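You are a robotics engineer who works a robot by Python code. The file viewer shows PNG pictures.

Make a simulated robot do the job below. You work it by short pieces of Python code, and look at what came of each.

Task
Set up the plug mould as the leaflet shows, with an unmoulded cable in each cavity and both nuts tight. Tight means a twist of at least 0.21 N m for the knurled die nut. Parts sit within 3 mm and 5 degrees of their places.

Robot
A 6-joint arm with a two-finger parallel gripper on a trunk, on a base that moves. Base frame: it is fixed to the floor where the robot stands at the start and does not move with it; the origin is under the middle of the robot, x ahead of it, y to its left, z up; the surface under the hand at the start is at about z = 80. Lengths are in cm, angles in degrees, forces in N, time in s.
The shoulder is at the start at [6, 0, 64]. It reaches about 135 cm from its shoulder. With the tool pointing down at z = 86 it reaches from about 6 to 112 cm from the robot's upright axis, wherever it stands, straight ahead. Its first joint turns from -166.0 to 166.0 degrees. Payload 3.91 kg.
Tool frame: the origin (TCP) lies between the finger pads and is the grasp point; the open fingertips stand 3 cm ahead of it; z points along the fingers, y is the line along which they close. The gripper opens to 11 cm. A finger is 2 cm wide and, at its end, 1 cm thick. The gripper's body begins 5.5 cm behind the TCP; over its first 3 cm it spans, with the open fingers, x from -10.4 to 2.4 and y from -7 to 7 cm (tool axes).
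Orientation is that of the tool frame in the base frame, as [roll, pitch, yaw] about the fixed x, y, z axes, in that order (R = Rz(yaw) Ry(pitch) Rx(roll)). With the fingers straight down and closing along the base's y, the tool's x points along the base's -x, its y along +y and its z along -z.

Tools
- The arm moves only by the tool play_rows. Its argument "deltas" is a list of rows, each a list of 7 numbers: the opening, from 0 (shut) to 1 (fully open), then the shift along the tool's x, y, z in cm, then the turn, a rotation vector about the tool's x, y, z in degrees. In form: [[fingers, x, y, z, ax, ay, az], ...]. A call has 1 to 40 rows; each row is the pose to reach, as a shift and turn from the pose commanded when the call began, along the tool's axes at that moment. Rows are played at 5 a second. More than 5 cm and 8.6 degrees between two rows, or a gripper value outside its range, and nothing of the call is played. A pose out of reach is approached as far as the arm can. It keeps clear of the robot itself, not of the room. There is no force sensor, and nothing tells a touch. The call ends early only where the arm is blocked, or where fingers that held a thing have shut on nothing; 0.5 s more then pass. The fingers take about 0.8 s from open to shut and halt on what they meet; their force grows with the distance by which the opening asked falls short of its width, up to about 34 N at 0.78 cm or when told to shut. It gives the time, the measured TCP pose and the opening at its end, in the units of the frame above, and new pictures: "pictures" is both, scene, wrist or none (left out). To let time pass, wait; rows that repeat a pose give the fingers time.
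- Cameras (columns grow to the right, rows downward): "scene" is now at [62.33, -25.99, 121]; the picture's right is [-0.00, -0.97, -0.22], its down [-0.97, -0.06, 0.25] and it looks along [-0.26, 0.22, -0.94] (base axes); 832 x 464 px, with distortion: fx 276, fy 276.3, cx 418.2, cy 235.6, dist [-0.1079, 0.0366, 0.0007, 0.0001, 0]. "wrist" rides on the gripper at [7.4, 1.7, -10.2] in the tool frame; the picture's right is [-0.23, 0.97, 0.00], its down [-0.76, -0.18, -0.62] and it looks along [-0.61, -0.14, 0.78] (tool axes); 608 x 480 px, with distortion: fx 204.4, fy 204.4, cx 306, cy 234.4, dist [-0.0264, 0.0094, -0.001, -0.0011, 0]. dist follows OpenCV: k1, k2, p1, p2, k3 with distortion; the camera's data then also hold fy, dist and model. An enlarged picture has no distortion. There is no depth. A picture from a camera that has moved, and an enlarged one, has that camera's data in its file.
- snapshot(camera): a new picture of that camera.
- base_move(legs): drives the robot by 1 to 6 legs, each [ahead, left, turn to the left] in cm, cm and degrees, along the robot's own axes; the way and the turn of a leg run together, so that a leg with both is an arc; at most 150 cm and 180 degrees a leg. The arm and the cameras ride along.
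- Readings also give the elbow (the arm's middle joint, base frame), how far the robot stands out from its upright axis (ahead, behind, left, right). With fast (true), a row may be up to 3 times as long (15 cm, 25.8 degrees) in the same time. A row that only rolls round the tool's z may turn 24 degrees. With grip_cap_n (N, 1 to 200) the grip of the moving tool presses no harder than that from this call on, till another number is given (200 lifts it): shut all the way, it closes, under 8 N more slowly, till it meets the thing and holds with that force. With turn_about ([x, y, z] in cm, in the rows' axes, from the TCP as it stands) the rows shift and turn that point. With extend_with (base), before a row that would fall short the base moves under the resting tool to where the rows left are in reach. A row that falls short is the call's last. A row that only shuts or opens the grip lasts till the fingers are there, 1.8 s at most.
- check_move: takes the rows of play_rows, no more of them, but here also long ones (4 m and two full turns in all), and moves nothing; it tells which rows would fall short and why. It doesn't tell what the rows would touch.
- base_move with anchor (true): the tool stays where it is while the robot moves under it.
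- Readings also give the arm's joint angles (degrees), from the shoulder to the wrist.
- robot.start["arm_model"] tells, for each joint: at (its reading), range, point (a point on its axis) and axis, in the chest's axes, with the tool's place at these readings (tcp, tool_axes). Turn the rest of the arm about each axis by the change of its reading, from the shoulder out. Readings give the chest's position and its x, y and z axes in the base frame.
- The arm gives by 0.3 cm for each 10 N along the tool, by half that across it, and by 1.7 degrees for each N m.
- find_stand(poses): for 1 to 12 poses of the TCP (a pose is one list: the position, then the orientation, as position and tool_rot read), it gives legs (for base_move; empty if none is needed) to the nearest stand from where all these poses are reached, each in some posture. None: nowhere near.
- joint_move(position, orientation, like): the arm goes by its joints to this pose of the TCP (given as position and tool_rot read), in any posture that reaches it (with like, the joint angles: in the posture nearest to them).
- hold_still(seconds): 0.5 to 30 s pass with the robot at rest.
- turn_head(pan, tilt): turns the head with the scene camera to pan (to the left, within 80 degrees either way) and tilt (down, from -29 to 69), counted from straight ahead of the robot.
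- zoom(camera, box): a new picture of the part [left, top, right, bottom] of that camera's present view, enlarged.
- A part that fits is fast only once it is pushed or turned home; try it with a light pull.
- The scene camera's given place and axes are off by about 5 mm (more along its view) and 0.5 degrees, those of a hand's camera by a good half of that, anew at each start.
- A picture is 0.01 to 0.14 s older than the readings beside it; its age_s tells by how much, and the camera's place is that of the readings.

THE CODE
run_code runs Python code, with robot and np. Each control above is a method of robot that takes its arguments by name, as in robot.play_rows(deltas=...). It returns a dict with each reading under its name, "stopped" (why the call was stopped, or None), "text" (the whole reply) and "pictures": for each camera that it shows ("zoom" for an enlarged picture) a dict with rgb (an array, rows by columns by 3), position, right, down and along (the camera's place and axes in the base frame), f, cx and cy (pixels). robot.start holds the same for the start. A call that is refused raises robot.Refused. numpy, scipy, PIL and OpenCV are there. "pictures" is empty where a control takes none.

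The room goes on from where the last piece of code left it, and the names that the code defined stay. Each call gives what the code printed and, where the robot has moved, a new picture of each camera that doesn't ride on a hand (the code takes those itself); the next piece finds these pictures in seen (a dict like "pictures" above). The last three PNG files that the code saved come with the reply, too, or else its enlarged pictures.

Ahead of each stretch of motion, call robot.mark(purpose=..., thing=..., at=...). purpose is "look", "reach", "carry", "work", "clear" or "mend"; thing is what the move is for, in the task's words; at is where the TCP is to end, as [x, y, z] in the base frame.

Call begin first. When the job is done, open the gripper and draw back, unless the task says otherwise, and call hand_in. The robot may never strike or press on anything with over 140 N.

Request:
begin()

```text
The code runs in /workdir/runs/start0.
time_s: 0.0
position: [53.88, -28.15, 117.43]
tool_rot: [-180.0, -0.1, 179.9]
finger_gap: 11.02
joint angles: [30.6, -2.3, 0.0, 81.5, 0.1, 100.6, -30.5]
elbow: [7.98, -0.98, 123.08]
robot x, y, heading: [0.17, -0.5, 0.0]
stands out: [65.7, 30.5, 30.5, 35.2]
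chest position: [6.17, -0.11, 64.01]
chest axes: [[1.0, 0.0, -0.0025], [0.0, 1.0, 0.0009], [0.0025, -0.0009, 1.0]]
head pan, tilt: [12.9, 15.0]
at 0 s; pictures: scene
```

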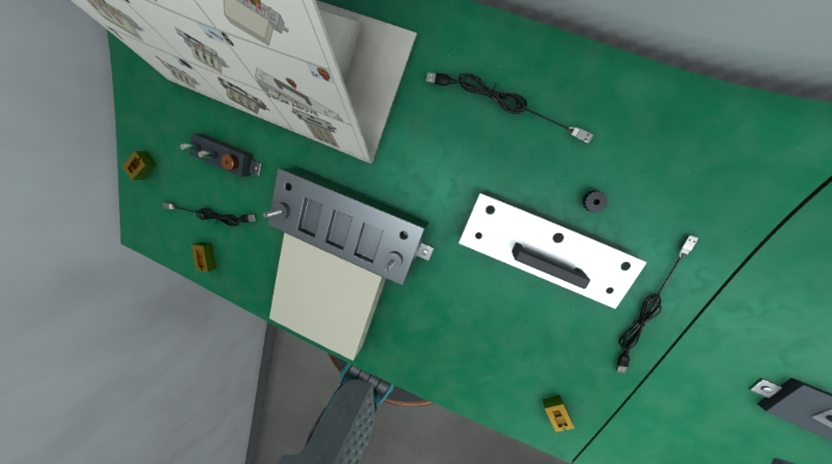

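```python
from PIL import Image
import json
s=robot.start
for k,v in s.items():
    if k!='pictures': print(k, v)
for k,v in s['pictures'].items():
    print(k,{a:b for a,b in v.items() if a!='rgb'})
def save(p,name): Image.fromarray(p['rgb']).save(name)
w=robot.snapshot(camera='wrist')
print(w['text'])
save(w['pictures']['wrist'],'w.png')
z=robot.zoom(camera='scene',box=[60,0,420,200])
print(z['text'])
print({a:b for a,b in z['pictures']['zoom'].items() if a!='rgb'}, z['pictures']['zoom']['rgb'].shape)
save(z['pictures']['zoom'],'z.png')
```

```text
stopped None
text time_s: 0.0
position: [53.88, -28.15, 117.43]
tool_rot: [-180.0, -0.1, 179.9]
finger_gap: 11.02
joint angles: [30.6, -2.3, 0.0, 81.5, 0.1, 100.6, -30.5]
elbow: [7.98, -0.98, 123.08]
robot x, y, heading: [0.17, -0.5, 0.0]
stands out: [65.7, 30.5, 30.5, 35.2]
chest position: [6.17, -0.11, 64.01]
chest axes: [[1.0, 0.0, -0.0025], [0.0, 1.0, 0.0009], [0.0025, -0.0009, 1.0]]
head pan, tilt: [12.9, 15.0]
time_s 0.0
position [53.88, -28.15, 117.43]
tool_rot [-180.0, -0.1, 179.9]
finger_gap 11.02
joint angles [30.6, -2.3, 0.0, 81.5, 0.1, 100.6, -30.5]
elbow [7.98, -0.98, 123.08]
robot x, y, heading [0.17, -0.5, 0.0]
stands out [65.7, 30.5, 30.5, 35.2]
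chest position [6.17, -0.11, 64.01]
chest axes [[1.0, 0.0, -0.0025], [0.0, 1.0, 0.0009], [0.0025, -0.0009, 1.0]]
head pan, tilt [12.9, 15.0]
arm_model {'at': [30.55, -2.29, 0.0, 81.55, 0.06, 100.61, -30.52], 'range': [[-164.0, 164.0], [-84.0, 118.0], [0.0, 0.0], [2.0, 147.0], [-164.0, 164.0], [-115.0, 115.0], [-172.0, 172.0]], 'point': [[-0.12, 0.05, -14.93], [-0.16, 0.06, 0.07], [-0.82, 0.44, 17.84], [1.63, -1.03, 59.49], [15.68, -9.33, 67.34], [47.15, -27.91, 74.37], [47.18, -27.92, 67.37]], 'axis': [[0.0025, -0.0009, -1.0], [0.5083, 0.8612, 0.0005], [0.0, 0.0, 0.0], [0.5083, 0.8612, 0.0005], [0.8456, -0.4993, 0.189], [0.5082, 0.8613, 0.0015], [0.005, -0.0012, -1.0]], 'slides': [False, False, False, False, False, False, False], 'tcp': [47.25, -27.93, 53.87], 'tool_axes': [[-1.0, 0.0003, -0.005], [0.0004, 1.0, -0.0012], [0.005, -0.0012, -1.0]]}
scene {'position': array([ 62.33, -25.99, 121.  ]), 'right': array([-4.000e-04, -9.746e-01, -2.238e-01]), 'down': array([-0.9659, -0.0576,  0.2523]), 'along': array([-0.2588,  0.2163, -0.9414]), 'f': 276.0, 'cx': 418.2, 'cy': 235.6, 'fy': 276.3, 'dist': array([-1.079e-01,  3.660e-02,  7.000e-04,  1.000e-04,  0.000e+00]), 'model': 'radial', 'age_s': 0.079}
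wrist {'position': array([ 46.48, -26.47, 127.59]), 'right': array([0.2277, 0.9738, 0.0025]), 'down': array([ 0.7608, -0.1794,  0.6236]), 'along': array([ 0.6077, -0.14  , -0.7817]), 'f': 204.4, 'cx': 306.0, 'cy': 234.4, 'fy': 204.4, 'dist': array([-0.0264,  0.0094, -0.001 , -0.0011,  0.    ]), 'model': 'radial', 'age_s': 0.08}
taken
2.09 times; it has an f, cx and cy of its own
{'position': array([ 62.33, -25.99, 121.  ]), 'right': array([-4.000e-04, -9.746e-01, -2.238e-01]), 'down': array([-0.9659, -0.0576,  0.2523]), 'along': array([-0.2588,  0.2163, -0.9414]), 'f': 576.6, 'cx': 816.7, 'cy': 535.2, 'age_s': 0.079} (461, 832, 3)
at 0 s; pictures: w.png, z.png
```

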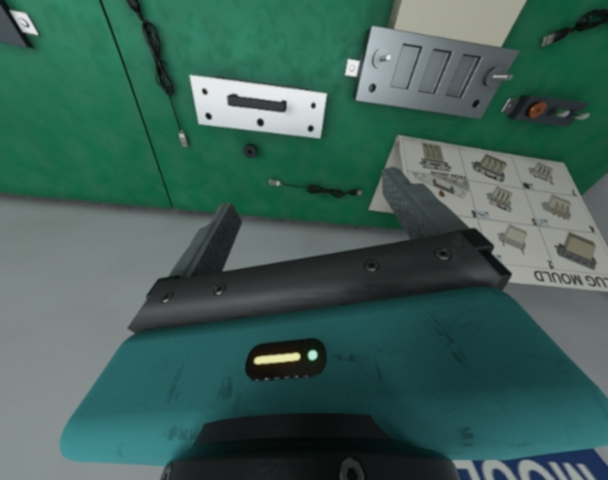

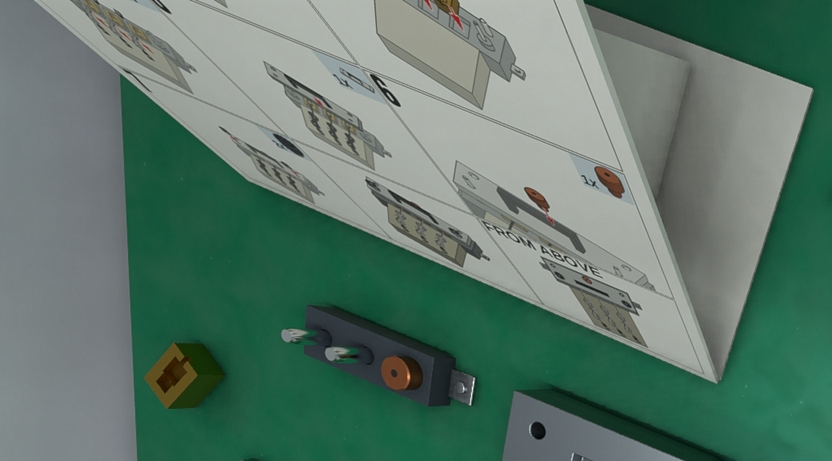

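```python
z=robot.zoom(camera='wrist',box=[380,120,608,300])
print(z['text'])
p=z['pictures']['zoom']
Image.fromarray(p['rgb']).rotate(180).save('z1.png')
print({a:b for a,b in p.items() if a!='rgb'}, p['rgb'].shape)
z=robot.zoom(camera='wrist',box=[490,200,608,295])
Image.fromarray(z['pictures']['zoom']['rgb']).rotate(180).save('z2.png')
z=robot.zoom(camera='wrist',box=[390,130,508,225])
Image.fromarray(z['pictures']['zoom']['rgb']).rotate(180).save('z3.png')
```

```text
2.61 times; it has an f, cx and cy of its own
{'position': array([ 46.48, -26.47, 127.59]), 'right': array([0.2277, 0.9738, 0.0025]), 'down': array([ 0.7608, -0.1794,  0.6236]), 'along': array([ 0.6077, -0.14  , -0.7817]), 'f': 534.3, 'cx': -194.5, 'cy': 304.3, 'age_s': 0.08} (480, 608, 3)
at 0 s; pictures: z1.png, z2.png, z3.png
```

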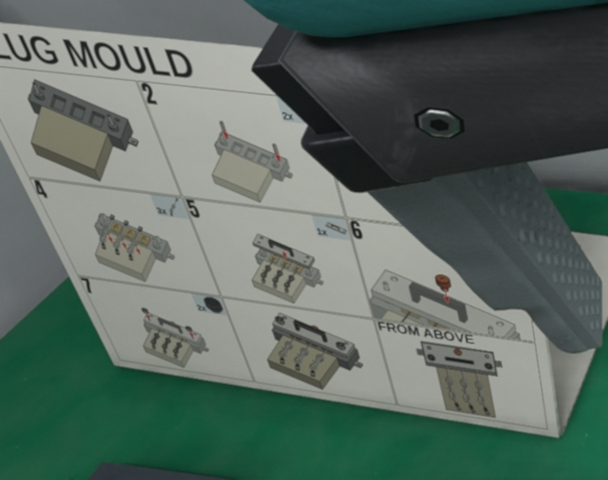

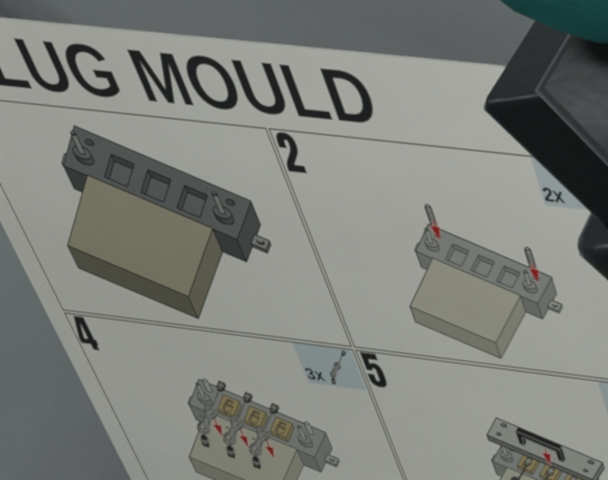

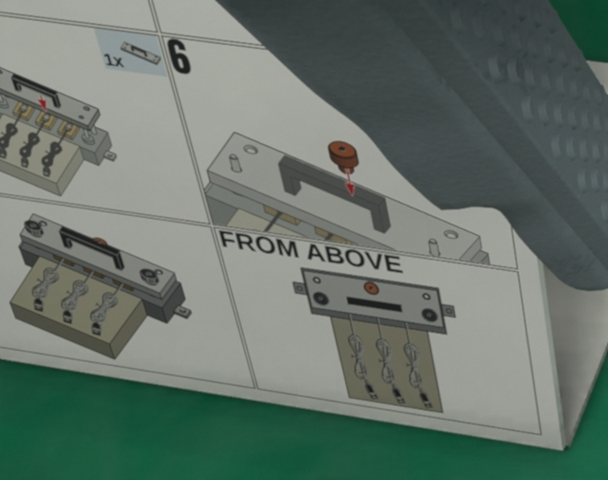

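```python
def zm(cam,box,name,rot=0):
    z=robot.zoom(camera=cam,box=box); p=z['pictures']['zoom']
    im=Image.fromarray(p['rgb'])
    if rot: im=im.rotate(rot,expand=True)
    im.save(name); return p
zm('wrist',[530,185,585,228],'z1.png',180)
zm('wrist',[405,135,460,178],'z2.png',180)
zm('scene',[200,0,330,72],'z3.png')
```

```text
at 0 s; pictures: z1.png, z2.png, z3.png
```

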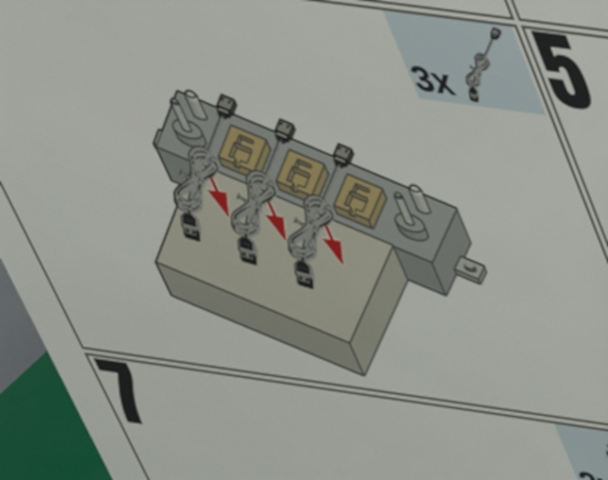

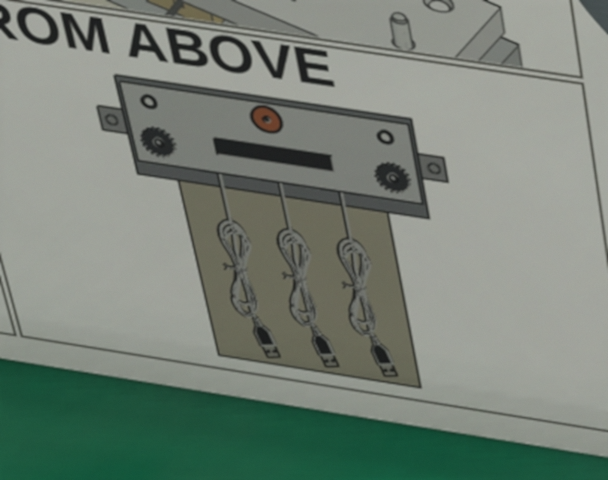

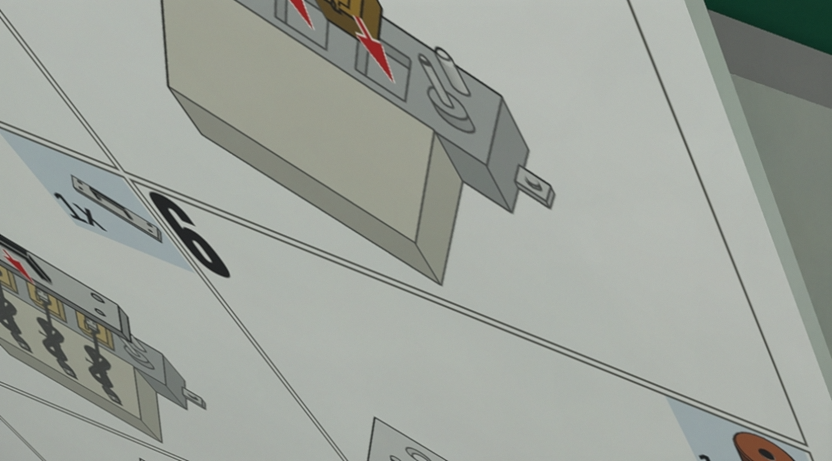

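```python
zm('scene',[250,155,450,295],'z1.png')
zm('scene',[110,120,290,285],'z2.png')
zm('scene',[450,170,720,390],'z3.png')
```

```text
at 0 s; pictures: z1.png, z2.png, z3.png
```

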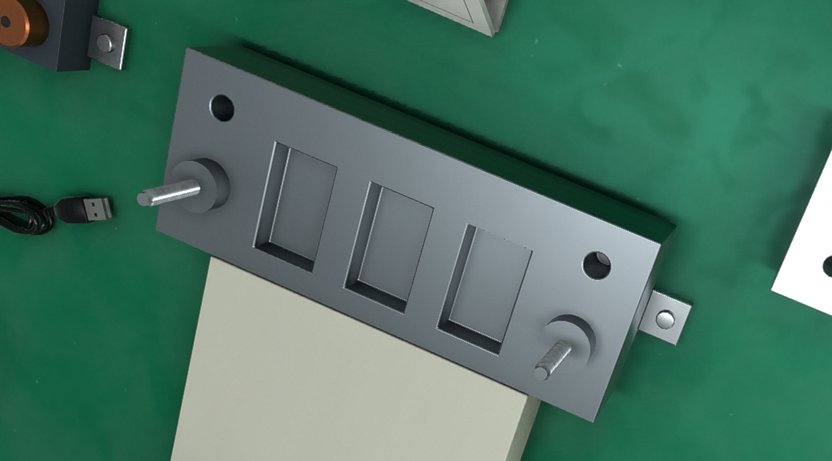

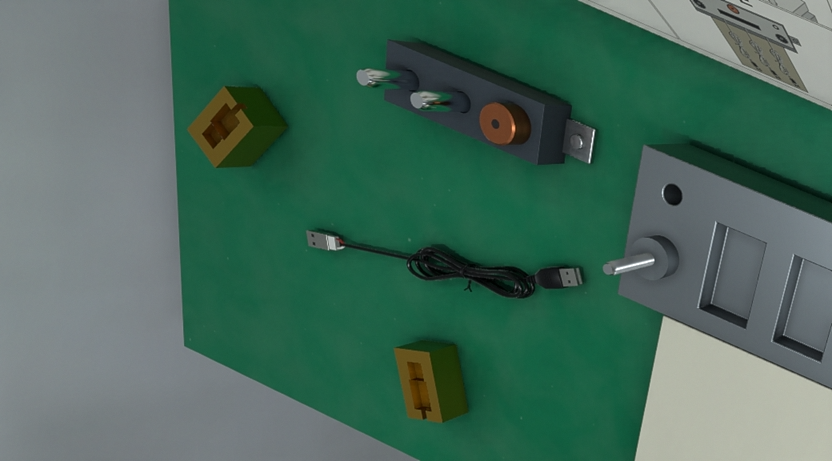

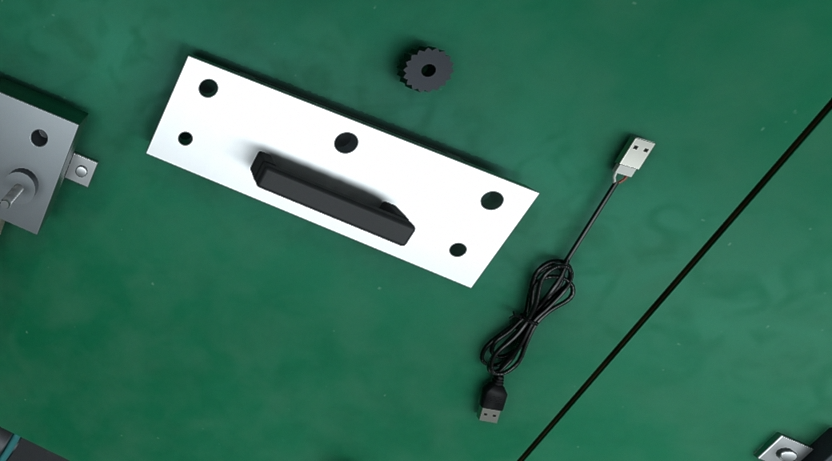

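```python
zm('scene',[410,50,610,160],'z1.png')
zm('scene',[520,290,832,464],'z2.png')
zm('wrist',[0,0,304,240],'z3.png',180)
```

```text
at 0 s; pictures: z1.png, z2.png, z3.png
```

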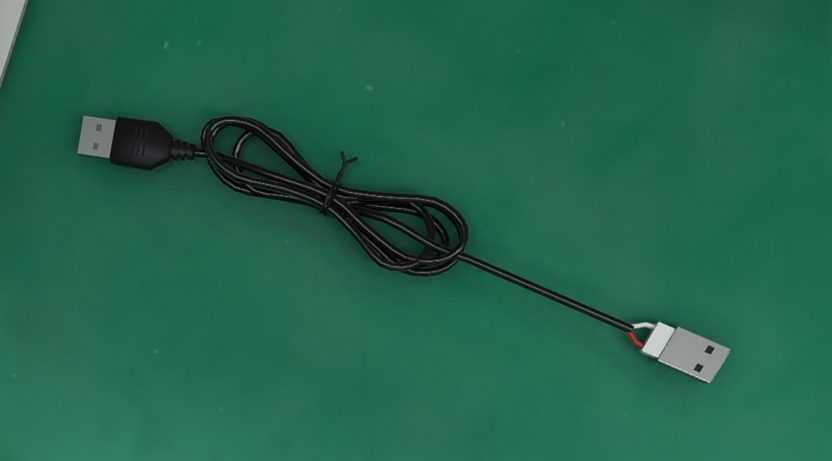

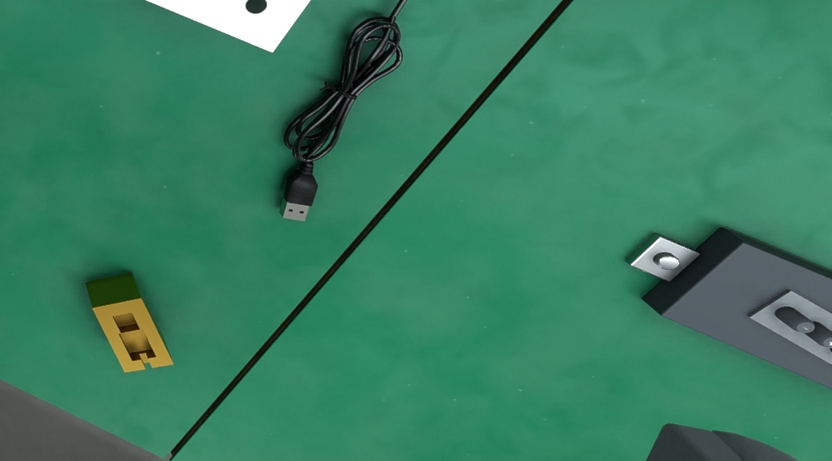

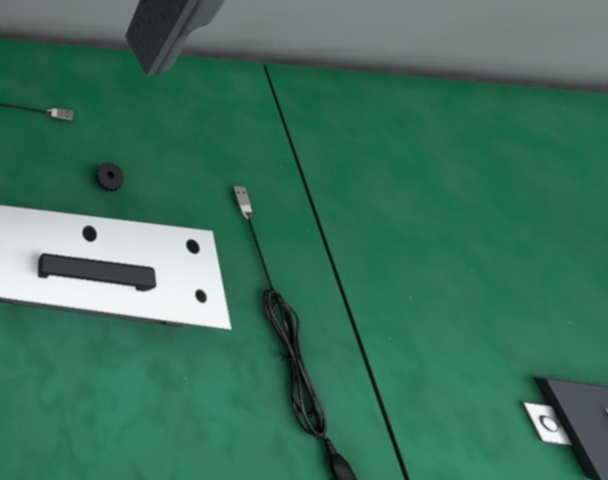

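```python
import cv2
from scipy.spatial.transform import Rotation as Rot
def cam_axes(p):
    R=np.array([p['right'],p['down'],p['along']],float).T
    u,_,vt=np.linalg.svd(R); return u@vt
def Kd(p):
    K=np.array([[p['f'],0,p['cx']],[0,p.get('fy',p['f']),p['cy']],[0,0,1.]])
    d=np.array(p['dist'],float) if p.get('dist') is not None else np.zeros(5)
    return K,d
def ray(p,uv):
    K,d=Kd(p)
    n=cv2.undistortPointsIter(np.array(uv,float).reshape(-1,1,2),K,d,None,None,(3,100,1e-10)).reshape(-1,2)
    r=np.c_[n,np.ones(len(n))]@cam_axes(p).T
    return r/np.linalg.norm(r,axis=1)[:,None]
def onz(p,uv,z):
    r=ray(p,uv); o=np.array(p['position'],float)
    t=(z-o[2])/r[:,2]; q=o+r*t[:,None]
    return q[0] if np.ndim(uv)==1 else q
def proj(p,X):
    X=np.atleast_2d(np.array(X,float)); K,d=Kd(p)
    c=(X-np.array(p['position']))@cam_axes(p)
    x=c[:,0]/c[:,2]; y=c[:,1]/c[:,2]; r2=x*x+y*y
    k=1+d[0]*r2+d[1]*r2**2+d[4]*r2**3
    xd=x*k+2*d[2]*x*y+d[3]*(r2+2*x*x); yd=y*k+d[2]*(r2+2*y*y)+2*d[3]*x*y
    uv=np.c_[K[0,0]*xd+K[0,2],K[1,1]*yd+K[1,2]]
    uv[c[:,2]<=0]=-1e4
    return uv
def tri(obs):
    A=np.zeros((3,3));b=np.zeros(3);L=[]
    for p,uv in obs:
        r=ray(p,uv)[0];o=np.array(p['position'],float);M=np.eye(3)-np.outer(r,r);A+=M;b+=M@o;L.append((M,o))
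    X=np.linalg.solve(A,b)
    return X,[round(float(np.linalg.norm(M@(X-o))),3) for M,o in L]
np.set_printoptions(precision=2,suppress=True,linewidth=150)
S0=robot.start['pictures']['scene']; W0=robot.start['pictures']['wrist']
# high-res tiles of the start view from both cameras
def tiles(cam,W,H,nx,ny):
    out=[]
    for i in range(nx):
        for j in range(ny):
            out.append(robot.zoom(camera=cam,box=[int(W*i/nx),int(H*j/ny),int(W*(i+1)/nx),int(H*(j+1)/ny)])['pictures']['zoom'])
    return out
TS0=tiles('scene',832,464,5,5); TW0=tiles('wrist',608,288,5,3)
robot.mark(purpose='look',thing='second nut',at=robot.start['position'])
r=robot.turn_head(pan=-40,tilt=20)
print(r['text']); S1=r['pictures']['scene']; print({a:b for a,b in S1.items() if a!='rgb'})
save(S1,'s1.png')
```

```text
time_s: 1.6
position: [53.9, -28.16, 117.4]
tool_rot: [179.9, -0.2, 179.9]
finger_gap: 11.02
joint angles: [30.6, -2.3, 0.0, 81.5, 0.1, 100.7, -30.5]
elbow: [8.1, -1.23, 123.57]
robot x, y, heading: [0.17, -0.5, 0.0]
stands out: [65.5, 30.5, 30.5, 36.9]
chest position: [6.17, -0.11, 64.01]
chest axes: [[1.0, 0.0, -0.0025], [0.0, 1.0, 0.0009], [0.0025, -0.0009, 1.0]]
head pan, tilt: [-40.0, 20.1]
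{'position': array([ 61.49, -34.37, 123.01]), 'right': array([ 0.  , -0.77,  0.64]), 'down': array([-0.94,  0.22,  0.26]), 'along': array([-0.34, -0.6 , -0.72]), 'f': 276.0, 'cx': 418.2, 'cy': 235.6, 'fy': 276.3, 'dist': array([-0.11,  0.04,  0.  ,  0.  ,  0.  ]), 'model': 'radial', 'age_s': 0.073}
at 2 s; pictures: scene, s1.png
```

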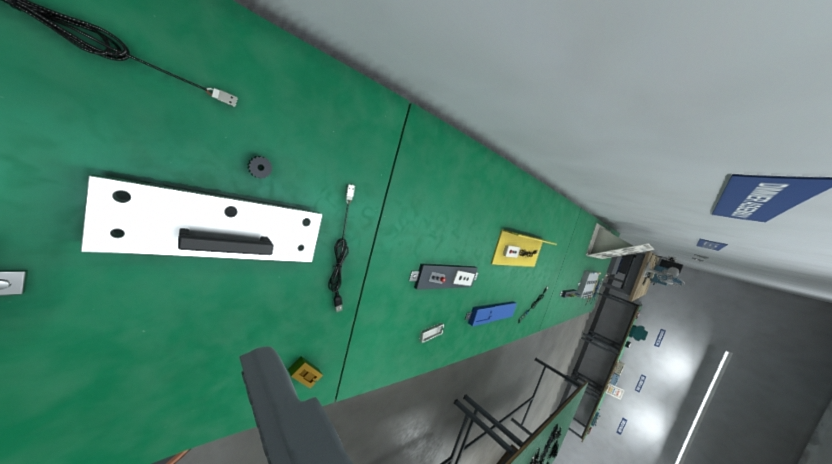

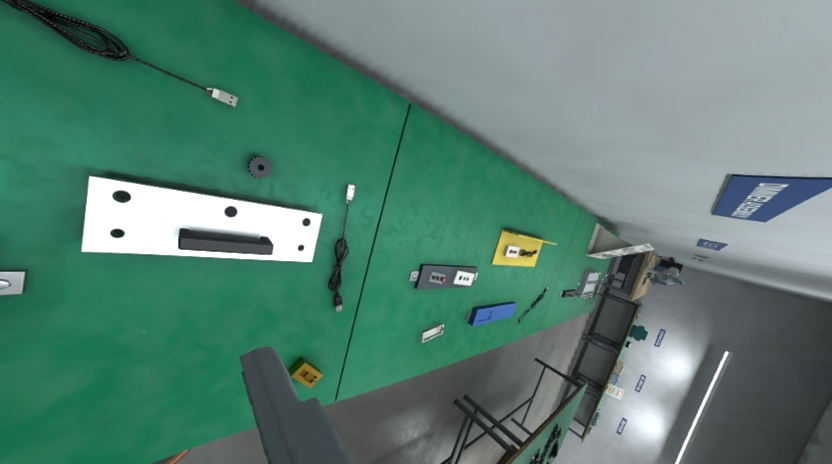

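```python
TS1=tiles('scene',416,464,3,5)
def warp(ps,P,best=True):
    # P: HxWx3 points
    H,W,_=P.shape; out=np.zeros((H,W,3),np.uint8); 
    if isinstance(ps,dict): ps=[ps]
    for p in ps:
        uv=proj(p,P.reshape(-1,3)).reshape(H,W,2).astype(np.float32)
        h,w,_=p['rgb'].shape
        m=(uv[...,0]>=0)&(uv[...,0]<=w-1)&(uv[...,1]>=0)&(uv[...,1]<=h-1)
        if not m.any(): continue
        im=cv2.remap(np.ascontiguousarray(p['rgb']),uv[...,0],uv[...,1],cv2.INTER_LINEAR)
        out[m]=im[m]
    return out
def ortho(ps,x0,x1,y0,y1,z,s,name=None,grid=5):
    # up = +x, right = -y
    xs=np.arange(x1,x0,-1/s); ys=np.arange(y1,y0,-1/s)
    X,Y=np.meshgrid(xs,ys,indexing='ij')
    out=warp(ps,np.dstack([X,Y,np.full_like(X,z)]))
    if grid:
        ov=out.copy()
        for x in np.arange(np.ceil(x0/grid)*grid,x1,grid):
            v=int(round((x1-x)*s)); cv2.line(ov,(0,v),(out.shape[1],v),(255,255,0),1)
        for y in np.arange(np.ceil(y0/grid)*grid,y1,grid):
            u=int(round((y1-y)*s)); cv2.line(ov,(u,0),(u,out.shape[0]),(255,255,0),1)
        out=cv2.addWeighted(ov,0.3,out,0.7,0)
        for x in np.arange(np.ceil(x0/grid)*grid,x1,grid): cv2.putText(out,'%g'%x,(2,int((x1-x)*s)-2),0,0.4,(255,255,0),1)
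        for y in np.arange(np.ceil(y0/grid)*grid,y1,grid): cv2.putText(out,'%g'%y,(int((y1-y)*s)+2,12),0,0.4,(255,255,0),1)
    if name: Image.fromarray(out).save(name)
    return out
_=ortho([S0]+TS0,20,100,-70,60,80,9,'o1.png')
_=ortho([W0]+TW0,20,100,-70,60,80,9,'o2.png')
_=ortho([S1]+TS1,20,100,-70,60,80,9,'o3.png')
```

```text
at 2 s; pictures: o1.png, o2.png, o3.png
```

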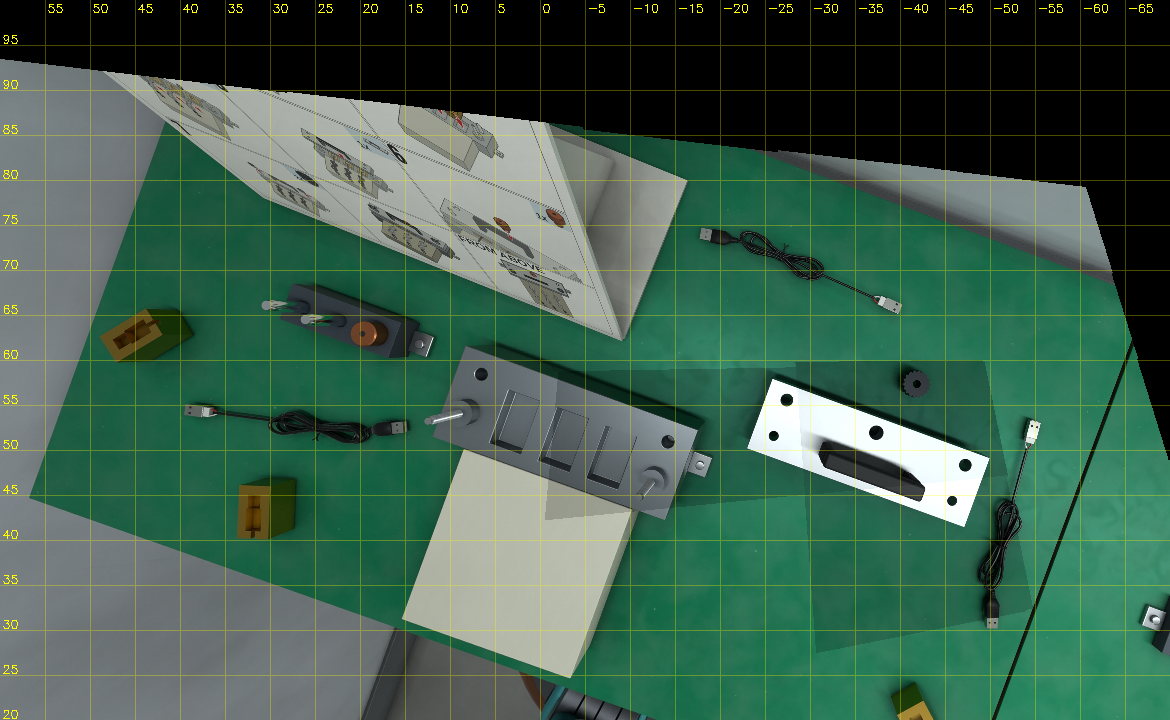

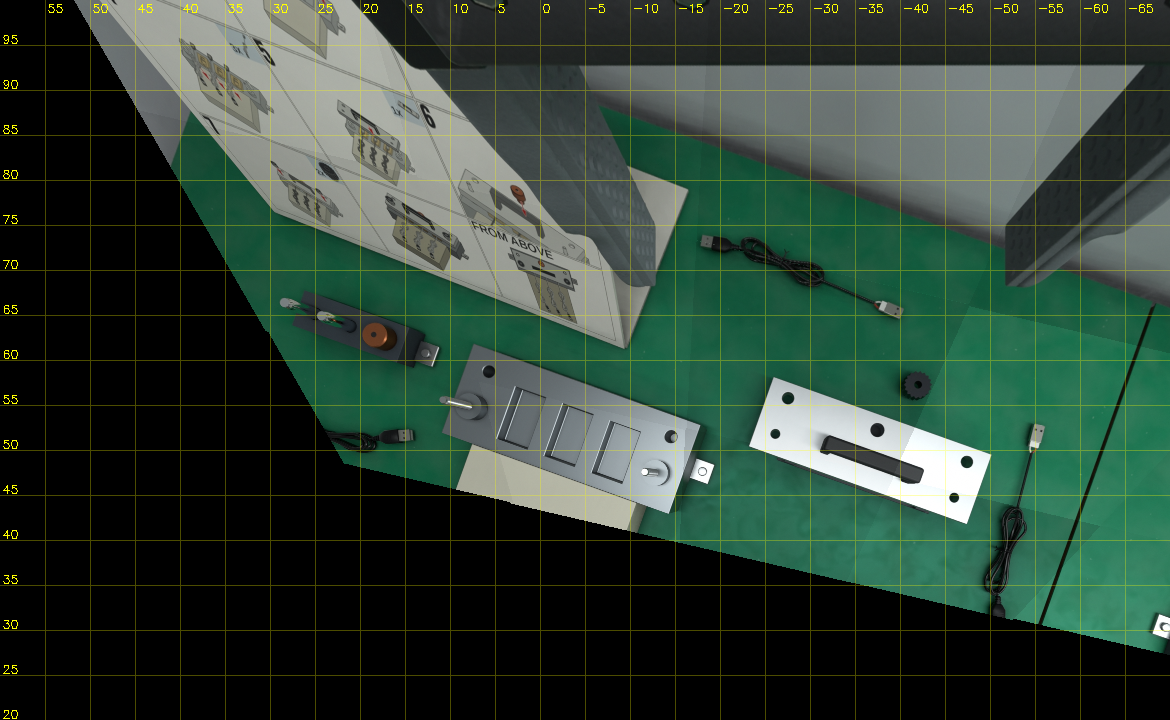

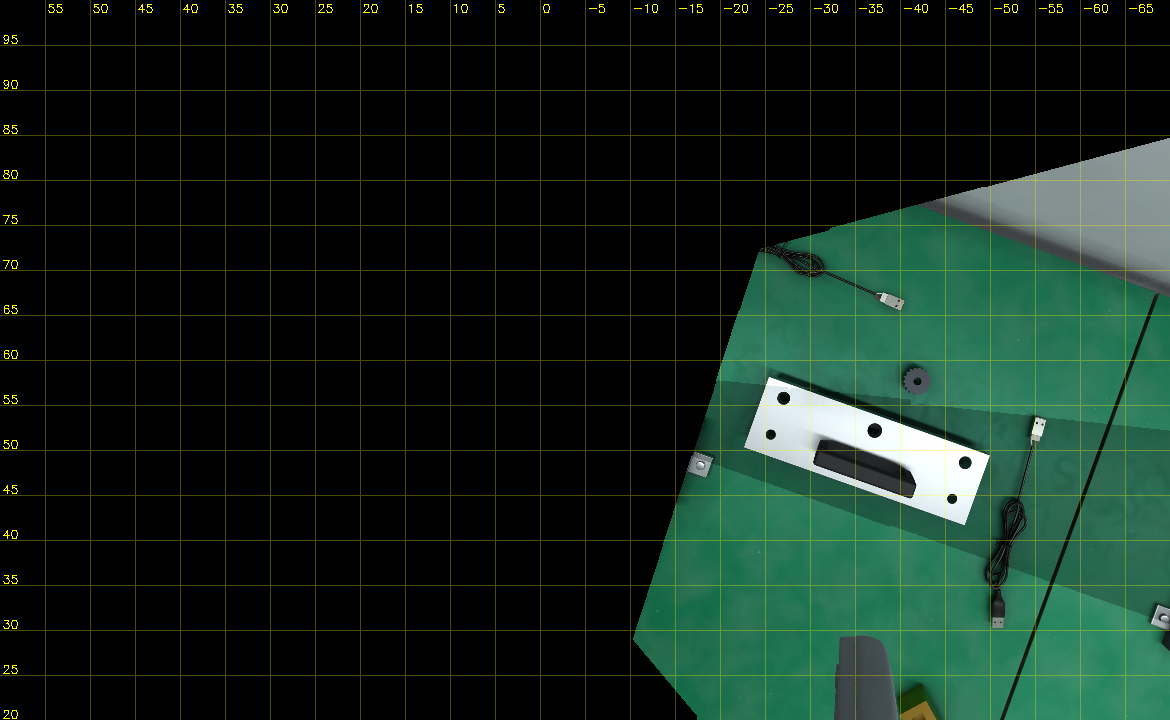

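```python
print(tri([(S0,[371,163]),(W0,[397.5,135])]))
print(tri([(S0,[425.5,252.5]),(W0,[353,68])]))
# leaflet: assume plane, rectify in both views for a range of leans
A=np.array([62.0,-9.3,80.0]); B=np.array([77.0,29.8,80.0])
e=(B-A)/np.linalg.norm(B-A); nb=np.array([e[1],-e[0],0])
def leaf(ps,lean,s=20,A=A,e=e):
    up=np.array([0,0,1.])*np.cos(np.radians(lean))+nb*np.sin(np.radians(lean))
    a=np.arange(45,-3,-1/s); b=np.arange(36,-1,-1/s)
    Bb,Aa=np.meshgrid(b,a,indexing='ij')
    return warp(ps,A+Aa[...,None]*e+Bb[...,None]*up)
ims=[]
for lean in (10,15,20,25):
    a=leaf([S0]+TS0,lean,12); b=leaf([W0]+TW0,lean,12)
    ims.append((a//2+b//2))
Image.fromarray(np.vstack([np.hstack(ims[:2]),np.hstack(ims[2:])])).save('l.png')
```

```text
(array([62.2 , -8.18, 77.19]), [0.248, 0.248])
(array([ 47.77, -17.47,  78.32]), [0.041, 0.041])
at 2 s; pictures: l.png
```

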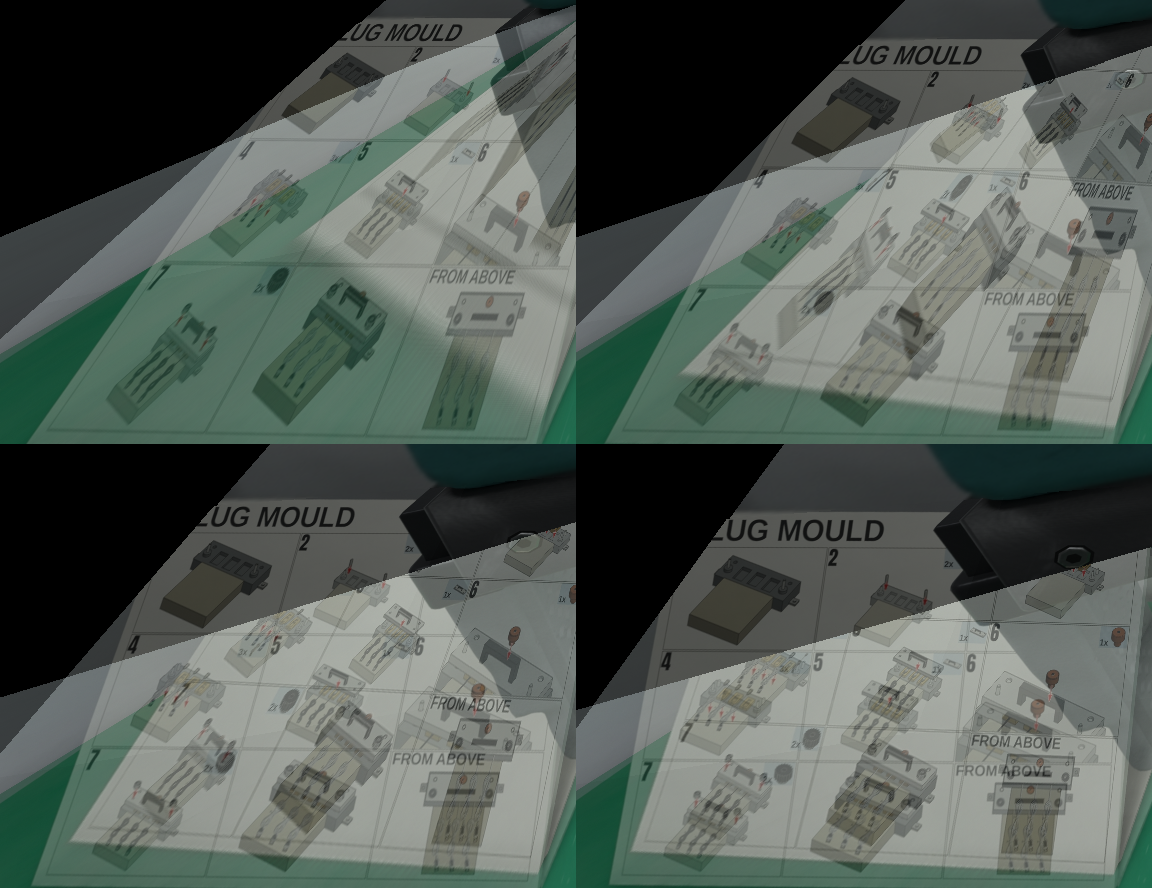

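```python
ims=[]
for z0,lean in ((79,30),(79,35),(78,30),(78,35)):
    A=onz(S0,[371,163],z0); B=onz(S0,[169,81],z0)
    e=(B-A)/np.linalg.norm(B-A); nb=np.array([e[1],-e[0],0])
    print(A,B,np.linalg.norm(B-A),np.degrees(np.arctan2(e[0],e[1])))
    a=leaf([S0]+TS0,lean,12,A,e); b=leaf([W0]+TW0,lean,12,A,e)
    ims.append((a//2+b//2))
Image.fromarray(np.vstack([np.hstack(ims[:2]),np.hstack(ims[2:])])).save('l.png')
# gripper body outline in the tool frame
def Rof(rot): return Rot.from_euler('xyz',rot,degrees=True).as_matrix()
R0=Rof(robot.start['tool_rot']);P0=np.array(robot.start['position'])
o=R0.T@(np.array(W0['position'])-P0);print(o)
for nm,uv,x in [('rail',[128,330],1.5),('rail',[512,277],1.5),('teal',[135,335],2.4),('teal',[505,290],2.4),('teal',[62,455],2.8),('teal',[607,405],2.8),('teal',[300,440],2.8)]:
    r=R0.T@ray(W0,uv)[0]; print(nm,o+r*(x-o[0])/r[0])
```

```text
[62.24 -8.66 79.  ] [78.16 31.96 79.  ] 43.62795036792353 21.399321815140542
[62.24 -8.66 79.  ] [78.16 31.96 79.  ] 43.62795036792353 21.399321815140542
[62.24 -8.25 78.  ] [78.54 33.34 78.  ] 44.666711090969336 21.399321815140546
[62.24 -8.25 78.  ] [78.54 33.34 78.  ] 44.666711090969336 21.399321815140546
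[  7.42   1.67 -10.15]
rail [ 1.5  -6.66 -6.42]
rail [ 1.5   6.54 -6.35]
teal [ 2.4  -4.97 -7.19]
teal [ 2.4   5.41 -7.25]
teal [ 2.8  -4.27 -9.73]
teal [ 2.8   5.03 -9.41]
teal [ 2.8   0.5  -9.68]
at 2 s; pictures: l.png
```

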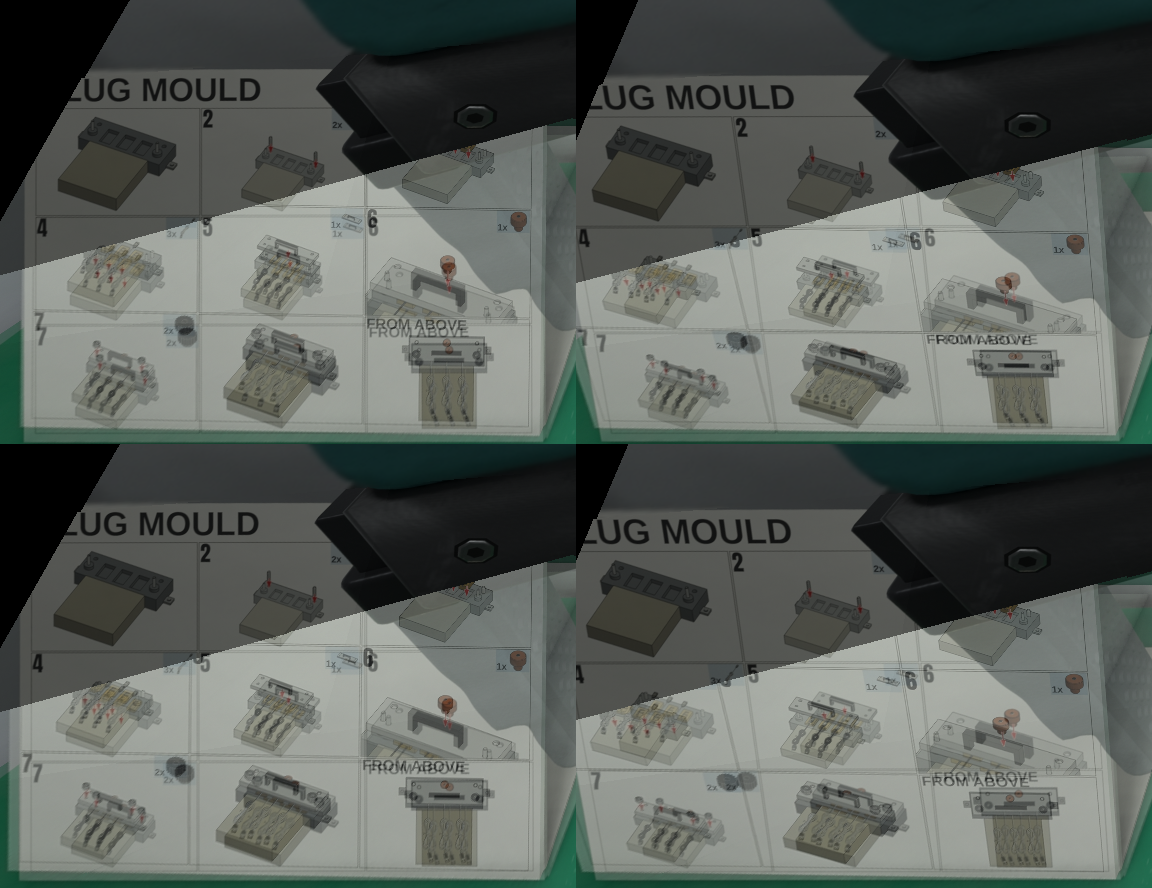

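```python
from scipy.spatial.transform import Slerp
def Rpsi(psi): return Rot.from_euler('z',psi,degrees=True).as_matrix()@np.diag([-1.,1,-1])
def psi_of(R): return np.degrees(np.arctan2(-R[1,0],-R[0,0]))
class St: pass
st=St(); st.P=np.array([53.89,-28.155,117.42]); st.R=Rof([179.95,-0.15,179.9]); st.g=1.0; st.psi=0.0; st.last=r
def show(r):
    print('t',r['time_s'],'pos',r['position'],'rot',r['tool_rot'],'psi %.2f'%psi_of(Rof(r['tool_rot'])),'gap',r['finger_gap'],'j',r['joint angles'],'stopped',r['stopped'])
def play(poses,**kw):
    # poses: list of (P,R,g) in the base frame
    for i in range(0,len(poses),40):
        ch=poses[i:i+40]; rows=[]
        for P,R,g in ch:
            rows.append([float(np.clip(g,0,1))]+list(map(float,st.R.T@(P-st.P)))+list(map(float,Rot.from_matrix(st.R.T@R).as_rotvec(degrees=True))))
        r=robot.play_rows(deltas=rows,**kw)
        st.P,st.R,st.g=np.array(ch[-1][0],float),ch[-1][1],ch[-1][2]; st.last=r
        if r['stopped']:
            print('STOPPED',r['text']); st.P=np.array(r['position']); st.R=Rof(r['tool_rot']); break
    show(r); print('   cmd',st.P,'err',np.array(r['position'])-st.P,'rot err',Rot.from_matrix(Rof(r['tool_rot'])@st.R.T).as_rotvec(degrees=True))
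    return r
def ss(t): t=np.clip(t,0,1); return t*t*(3-2*t)
def plan(pts,psi=None,gap=None,v=3.5,w=7.5,rad=4.0,turn=(0,1),gw=(0,1),tilt=None,nmin=2):
    # rounded polyline from the commanded pose through pts; turning and finger change on the way
    pts=[st.P.copy()]+[np.array(p,float) for p in pts]
    path=[pts[0]]
    for i in range(1,len(pts)-1):
        a,b,c=pts[i-1],pts[i],pts[i+1]
        la,lc=np.linalg.norm(b-a),np.linalg.norm(c-b)
        ri=rad[i-1] if np.ndim(rad) else rad
        ra=min(ri,la*(0.99 if i==1 else 0.5)); rc=min(ri,lc*(0.99 if i==len(pts)-2 else 0.5))
        p0=b+(a-b)/la*ra; p2=b+(c-b)/lc*rc
        for t in np.linspace(0,1,15): path.append((1-t)**2*p0+2*t*(1-t)*b+t*t*p2)
    path.append(pts[-1]); path=np.array(path)
    s=np.r_[0,np.cumsum(np.linalg.norm(np.diff(path,axis=0),axis=1)+1e-9)]; L=s[-1]
    p0=st.psi+((psi_of(st.R)-st.psi+180)%360-180); p1=p0 if psi is None else psi
    T0=Rot.from_matrix(st.R@Rpsi(p0).T).as_rotvec(); T1=(T0 if psi is None else np.zeros(3)) if tilt is None else np.radians(np.array(tilt,float))
    g1=st.g if gap is None else gap/11.0
    n=nmin
    while True:
        t=np.arange(0,n+1)/n; ra=min(0.5,2.5/n)
        f=np.where(t<ra,t*t/(2*ra),np.where(t>1-ra,(1-ra)-(1-t)**2/(2*ra),t-ra/2))/(1-ra)
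        k=np.clip((f-turn[0])/(turn[1]-turn[0]),0,1)
        if np.max(np.diff(f))*L<=v and np.max(np.diff(k))*abs(p1-p0)<=w and np.max(np.diff(k))*np.degrees(np.linalg.norm(T1-T0))<=4: break
        n+=1
    out=[]
    for fi,ki in zip(f[1:],k[1:]):
        P=np.array([np.interp(fi*L,s,path[:,j]) for j in range(3)])
        R=Rot.from_rotvec(T0+(T1-T0)*ki).as_matrix()@Rpsi(p0+(p1-p0)*ki)
        out.append((P,R,st.g+(g1-st.g)*np.clip((fi-gw[0])/(gw[1]-gw[0]),0,1)))
    return out,p1
def go(pts,psi=None,gap=None,kw={},**k):
    out,p1=plan(pts,psi,gap,**k); r=play(out,**kw); st.psi=p1; return r
V={}
def view(name,hi=True,out=True):
    a=robot.snapshot(camera='scene')['pictures']['scene']; b=robot.snapshot(camera='wrist')['pictures']['wrist']
    v=dict(S=a,W=b,P=np.array(st.last['position']),R=Rof(st.last['tool_rot']),cP=st.P.copy(),cR=st.R.copy(),j=st.last['joint angles'],gap=st.last['finger_gap'])
    if hi: v['TS']=tiles('scene',832,464,4,4); v['TW']=tiles('wrist',608,360,4,3)
    V[name]=v
    if out: Image.fromarray(b['rgb']).rotate(180).save('w.png')
    return v
robot.mark(purpose='look',thing='mould and guide pins',at=list(st.P))
r=robot.turn_head(pan=0,tilt=28); st.last=r; show(r)
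view('a',out=False)
robot.mark(purpose='reach',thing='guide pin',at=[50,-3,103])
r=go([[50,-3,103]],psi=-55,gap=7)
v=view('b'); print(v['S']['position'],v['W']['position'])
```

```text
t 3.1 pos [53.9, -28.16, 117.4] rot [179.9, -0.2, 179.9] psi -0.10 gap 11.02 j [30.6, -2.3, 0.0, 81.5, 0.1, 100.7, -30.5] stopped None
t 6.4 pos [49.8, -3.0, 103.11] rot [179.9, 0.2, 124.9] psi -55.10 gap 7.06 j [3.8, -15.4, 0.0, 108.8, 0.0, 86.3, 51.2] stopped None
   cmd [ 50.  -3. 103.] err [-0.2   0.    0.11] rot err [-0.11 -0.2  -0.1 ]
[ 53.35  -8.11 106.68] [ 46.9    4.13 113.39]
at 6 s; pictures: scene, w.png
```

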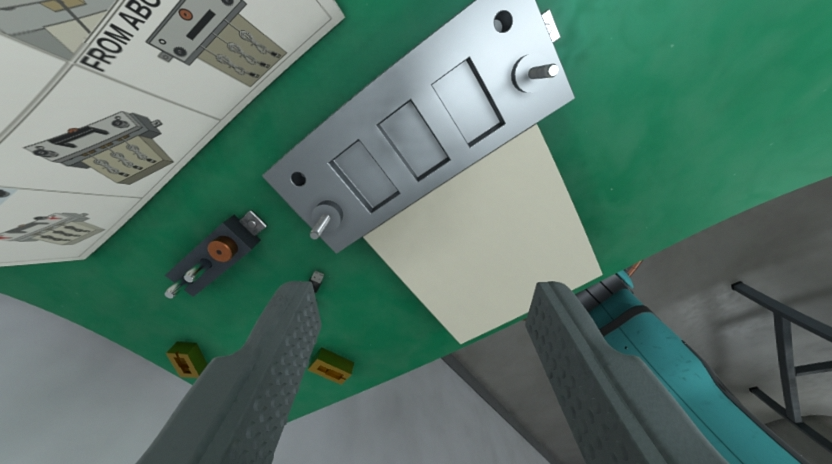

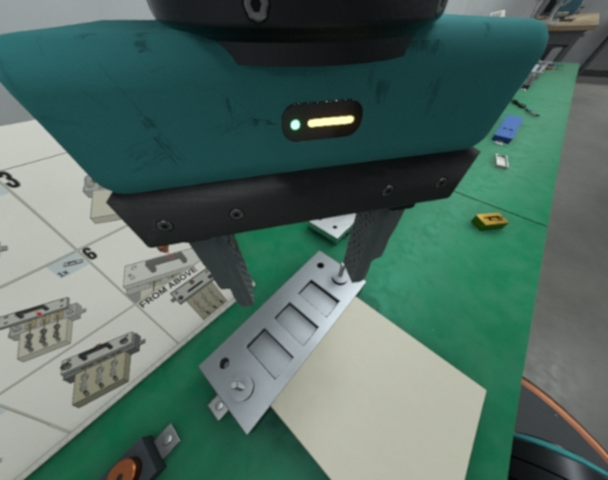

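```python
_=ortho([V['b']['S']]+V['b']['TS'],10,100,-70,60,80,9,'o1.png')
_=ortho([V['a']['S']]+V['a']['TS'],0,90,-90,60,80,8,'o2.png')
_=ortho([S1]+TS1,-40,90,-180,-10,80,7,'o3.png',10)
```

```text
at 6 s; pictures: o1.png, o2.png, o3.png
```

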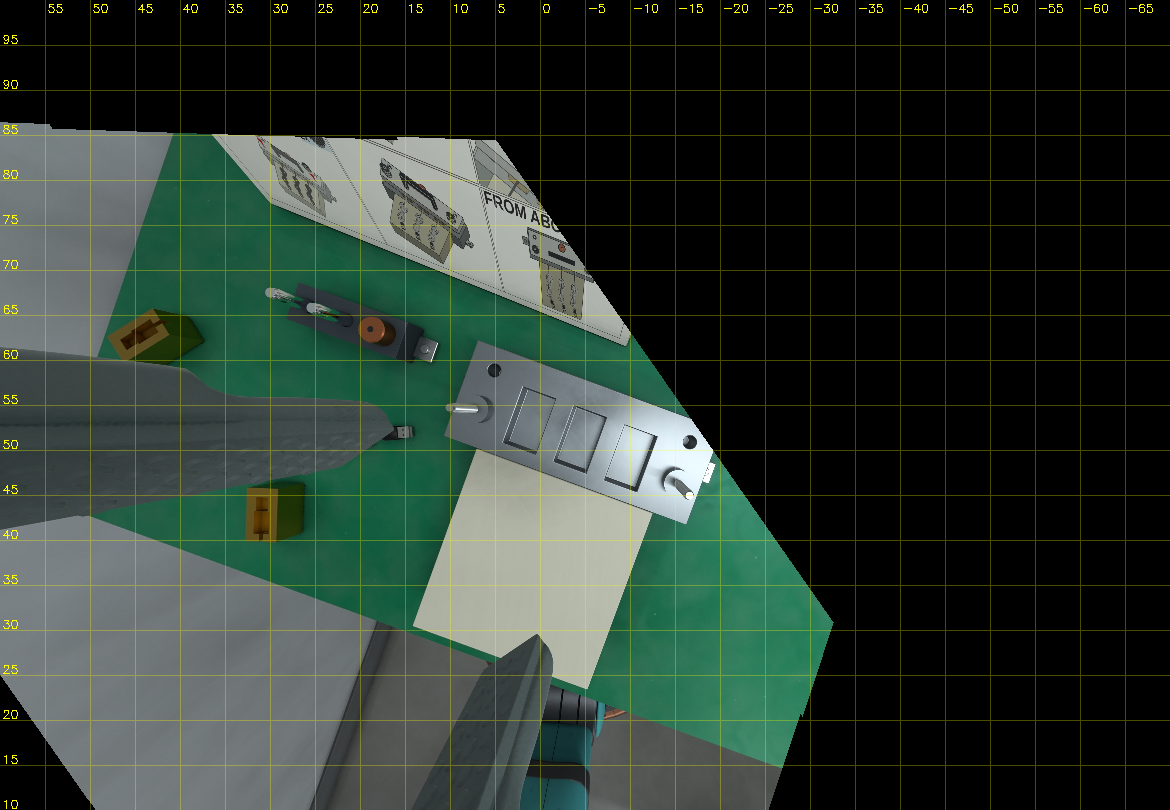

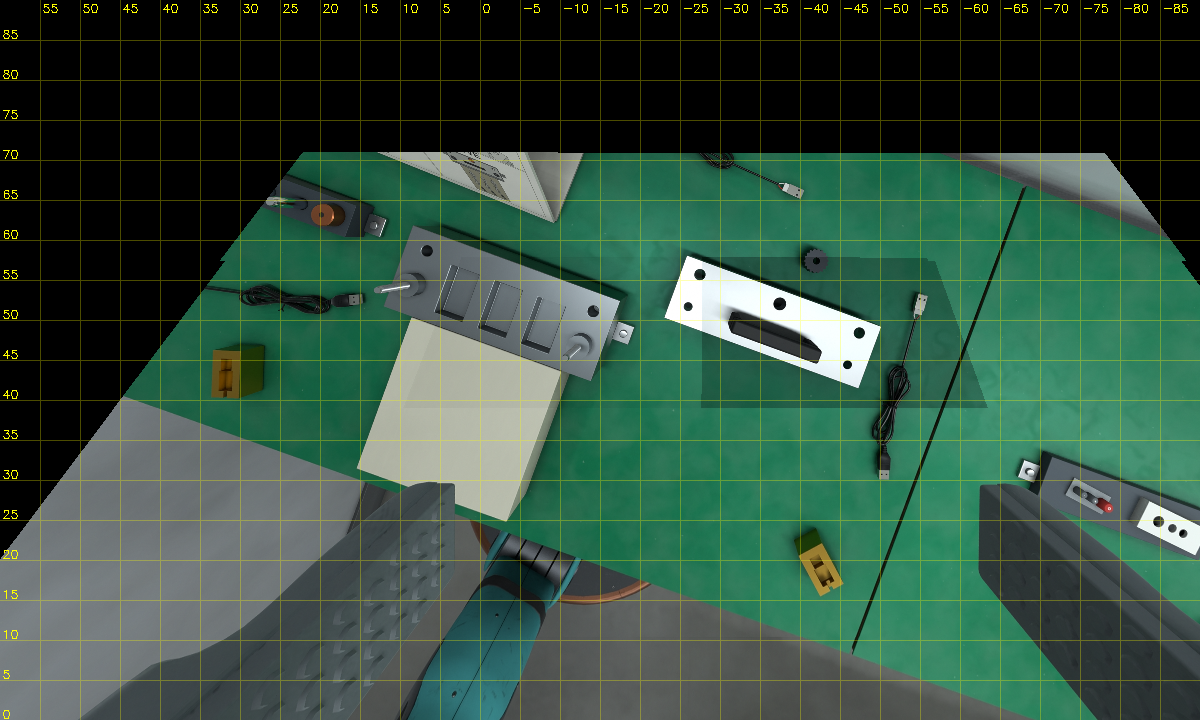

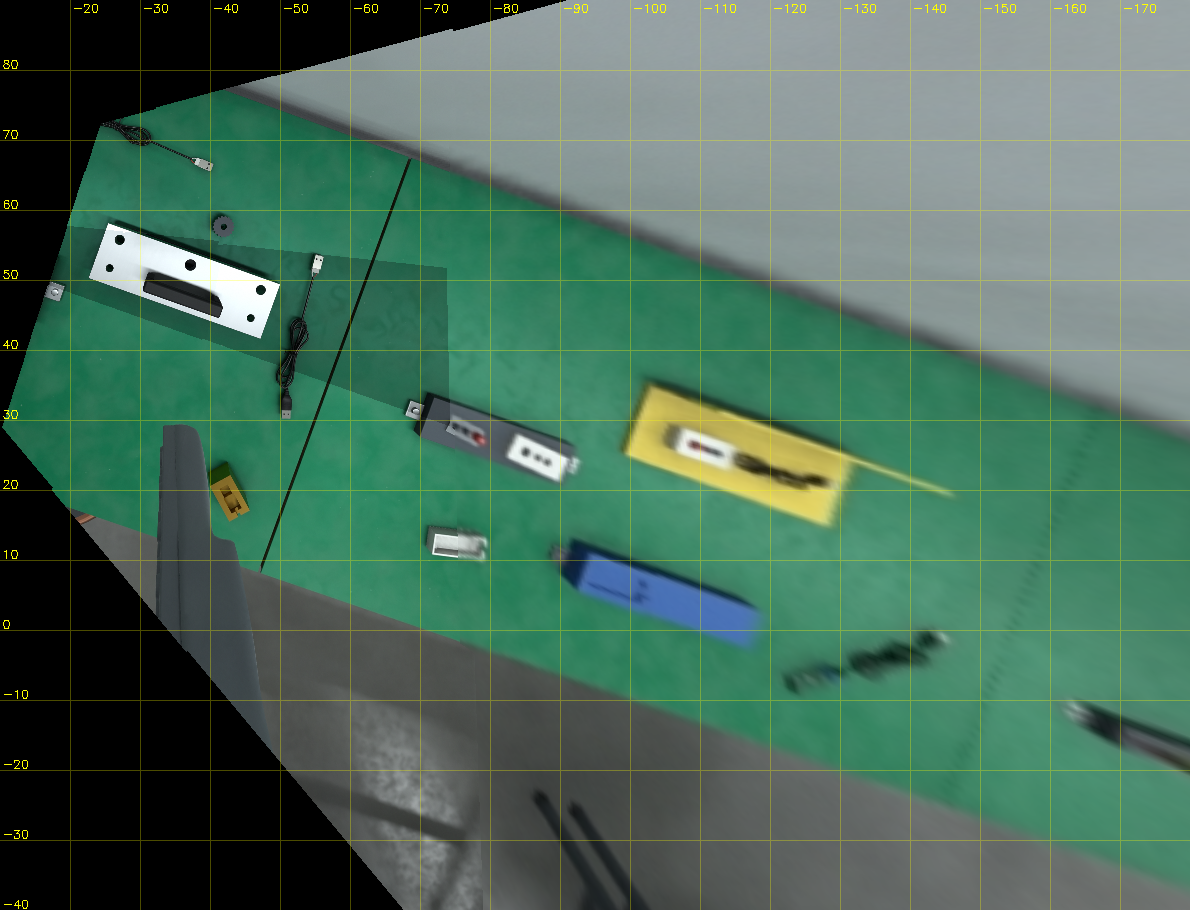

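```python
def resync():
    st.P=np.array(st.last['position'],float); st.R=Rof(st.last['tool_rot'])
resync()
robot.mark(purpose='reach',thing='guide pin',at=[62,16,96])
r=go([[62,16,96]],psi=-109.5,gap=4.5)
v=view('c')
```

```text
t 9.5 pos [61.86, 16.2, 96.05] rot [-179.8, 0.2, 70.8] psi -109.20 gap 4.46 j [-16.1, -1.2, 0.0, 102.9, -0.1, 78.4, 125.4] stopped None
   cmd [62. 16. 96.] err [-0.14  0.2   0.05] rot err [-0.12  0.25  0.3 ]
at 10 s; pictures: scene, w.png
```

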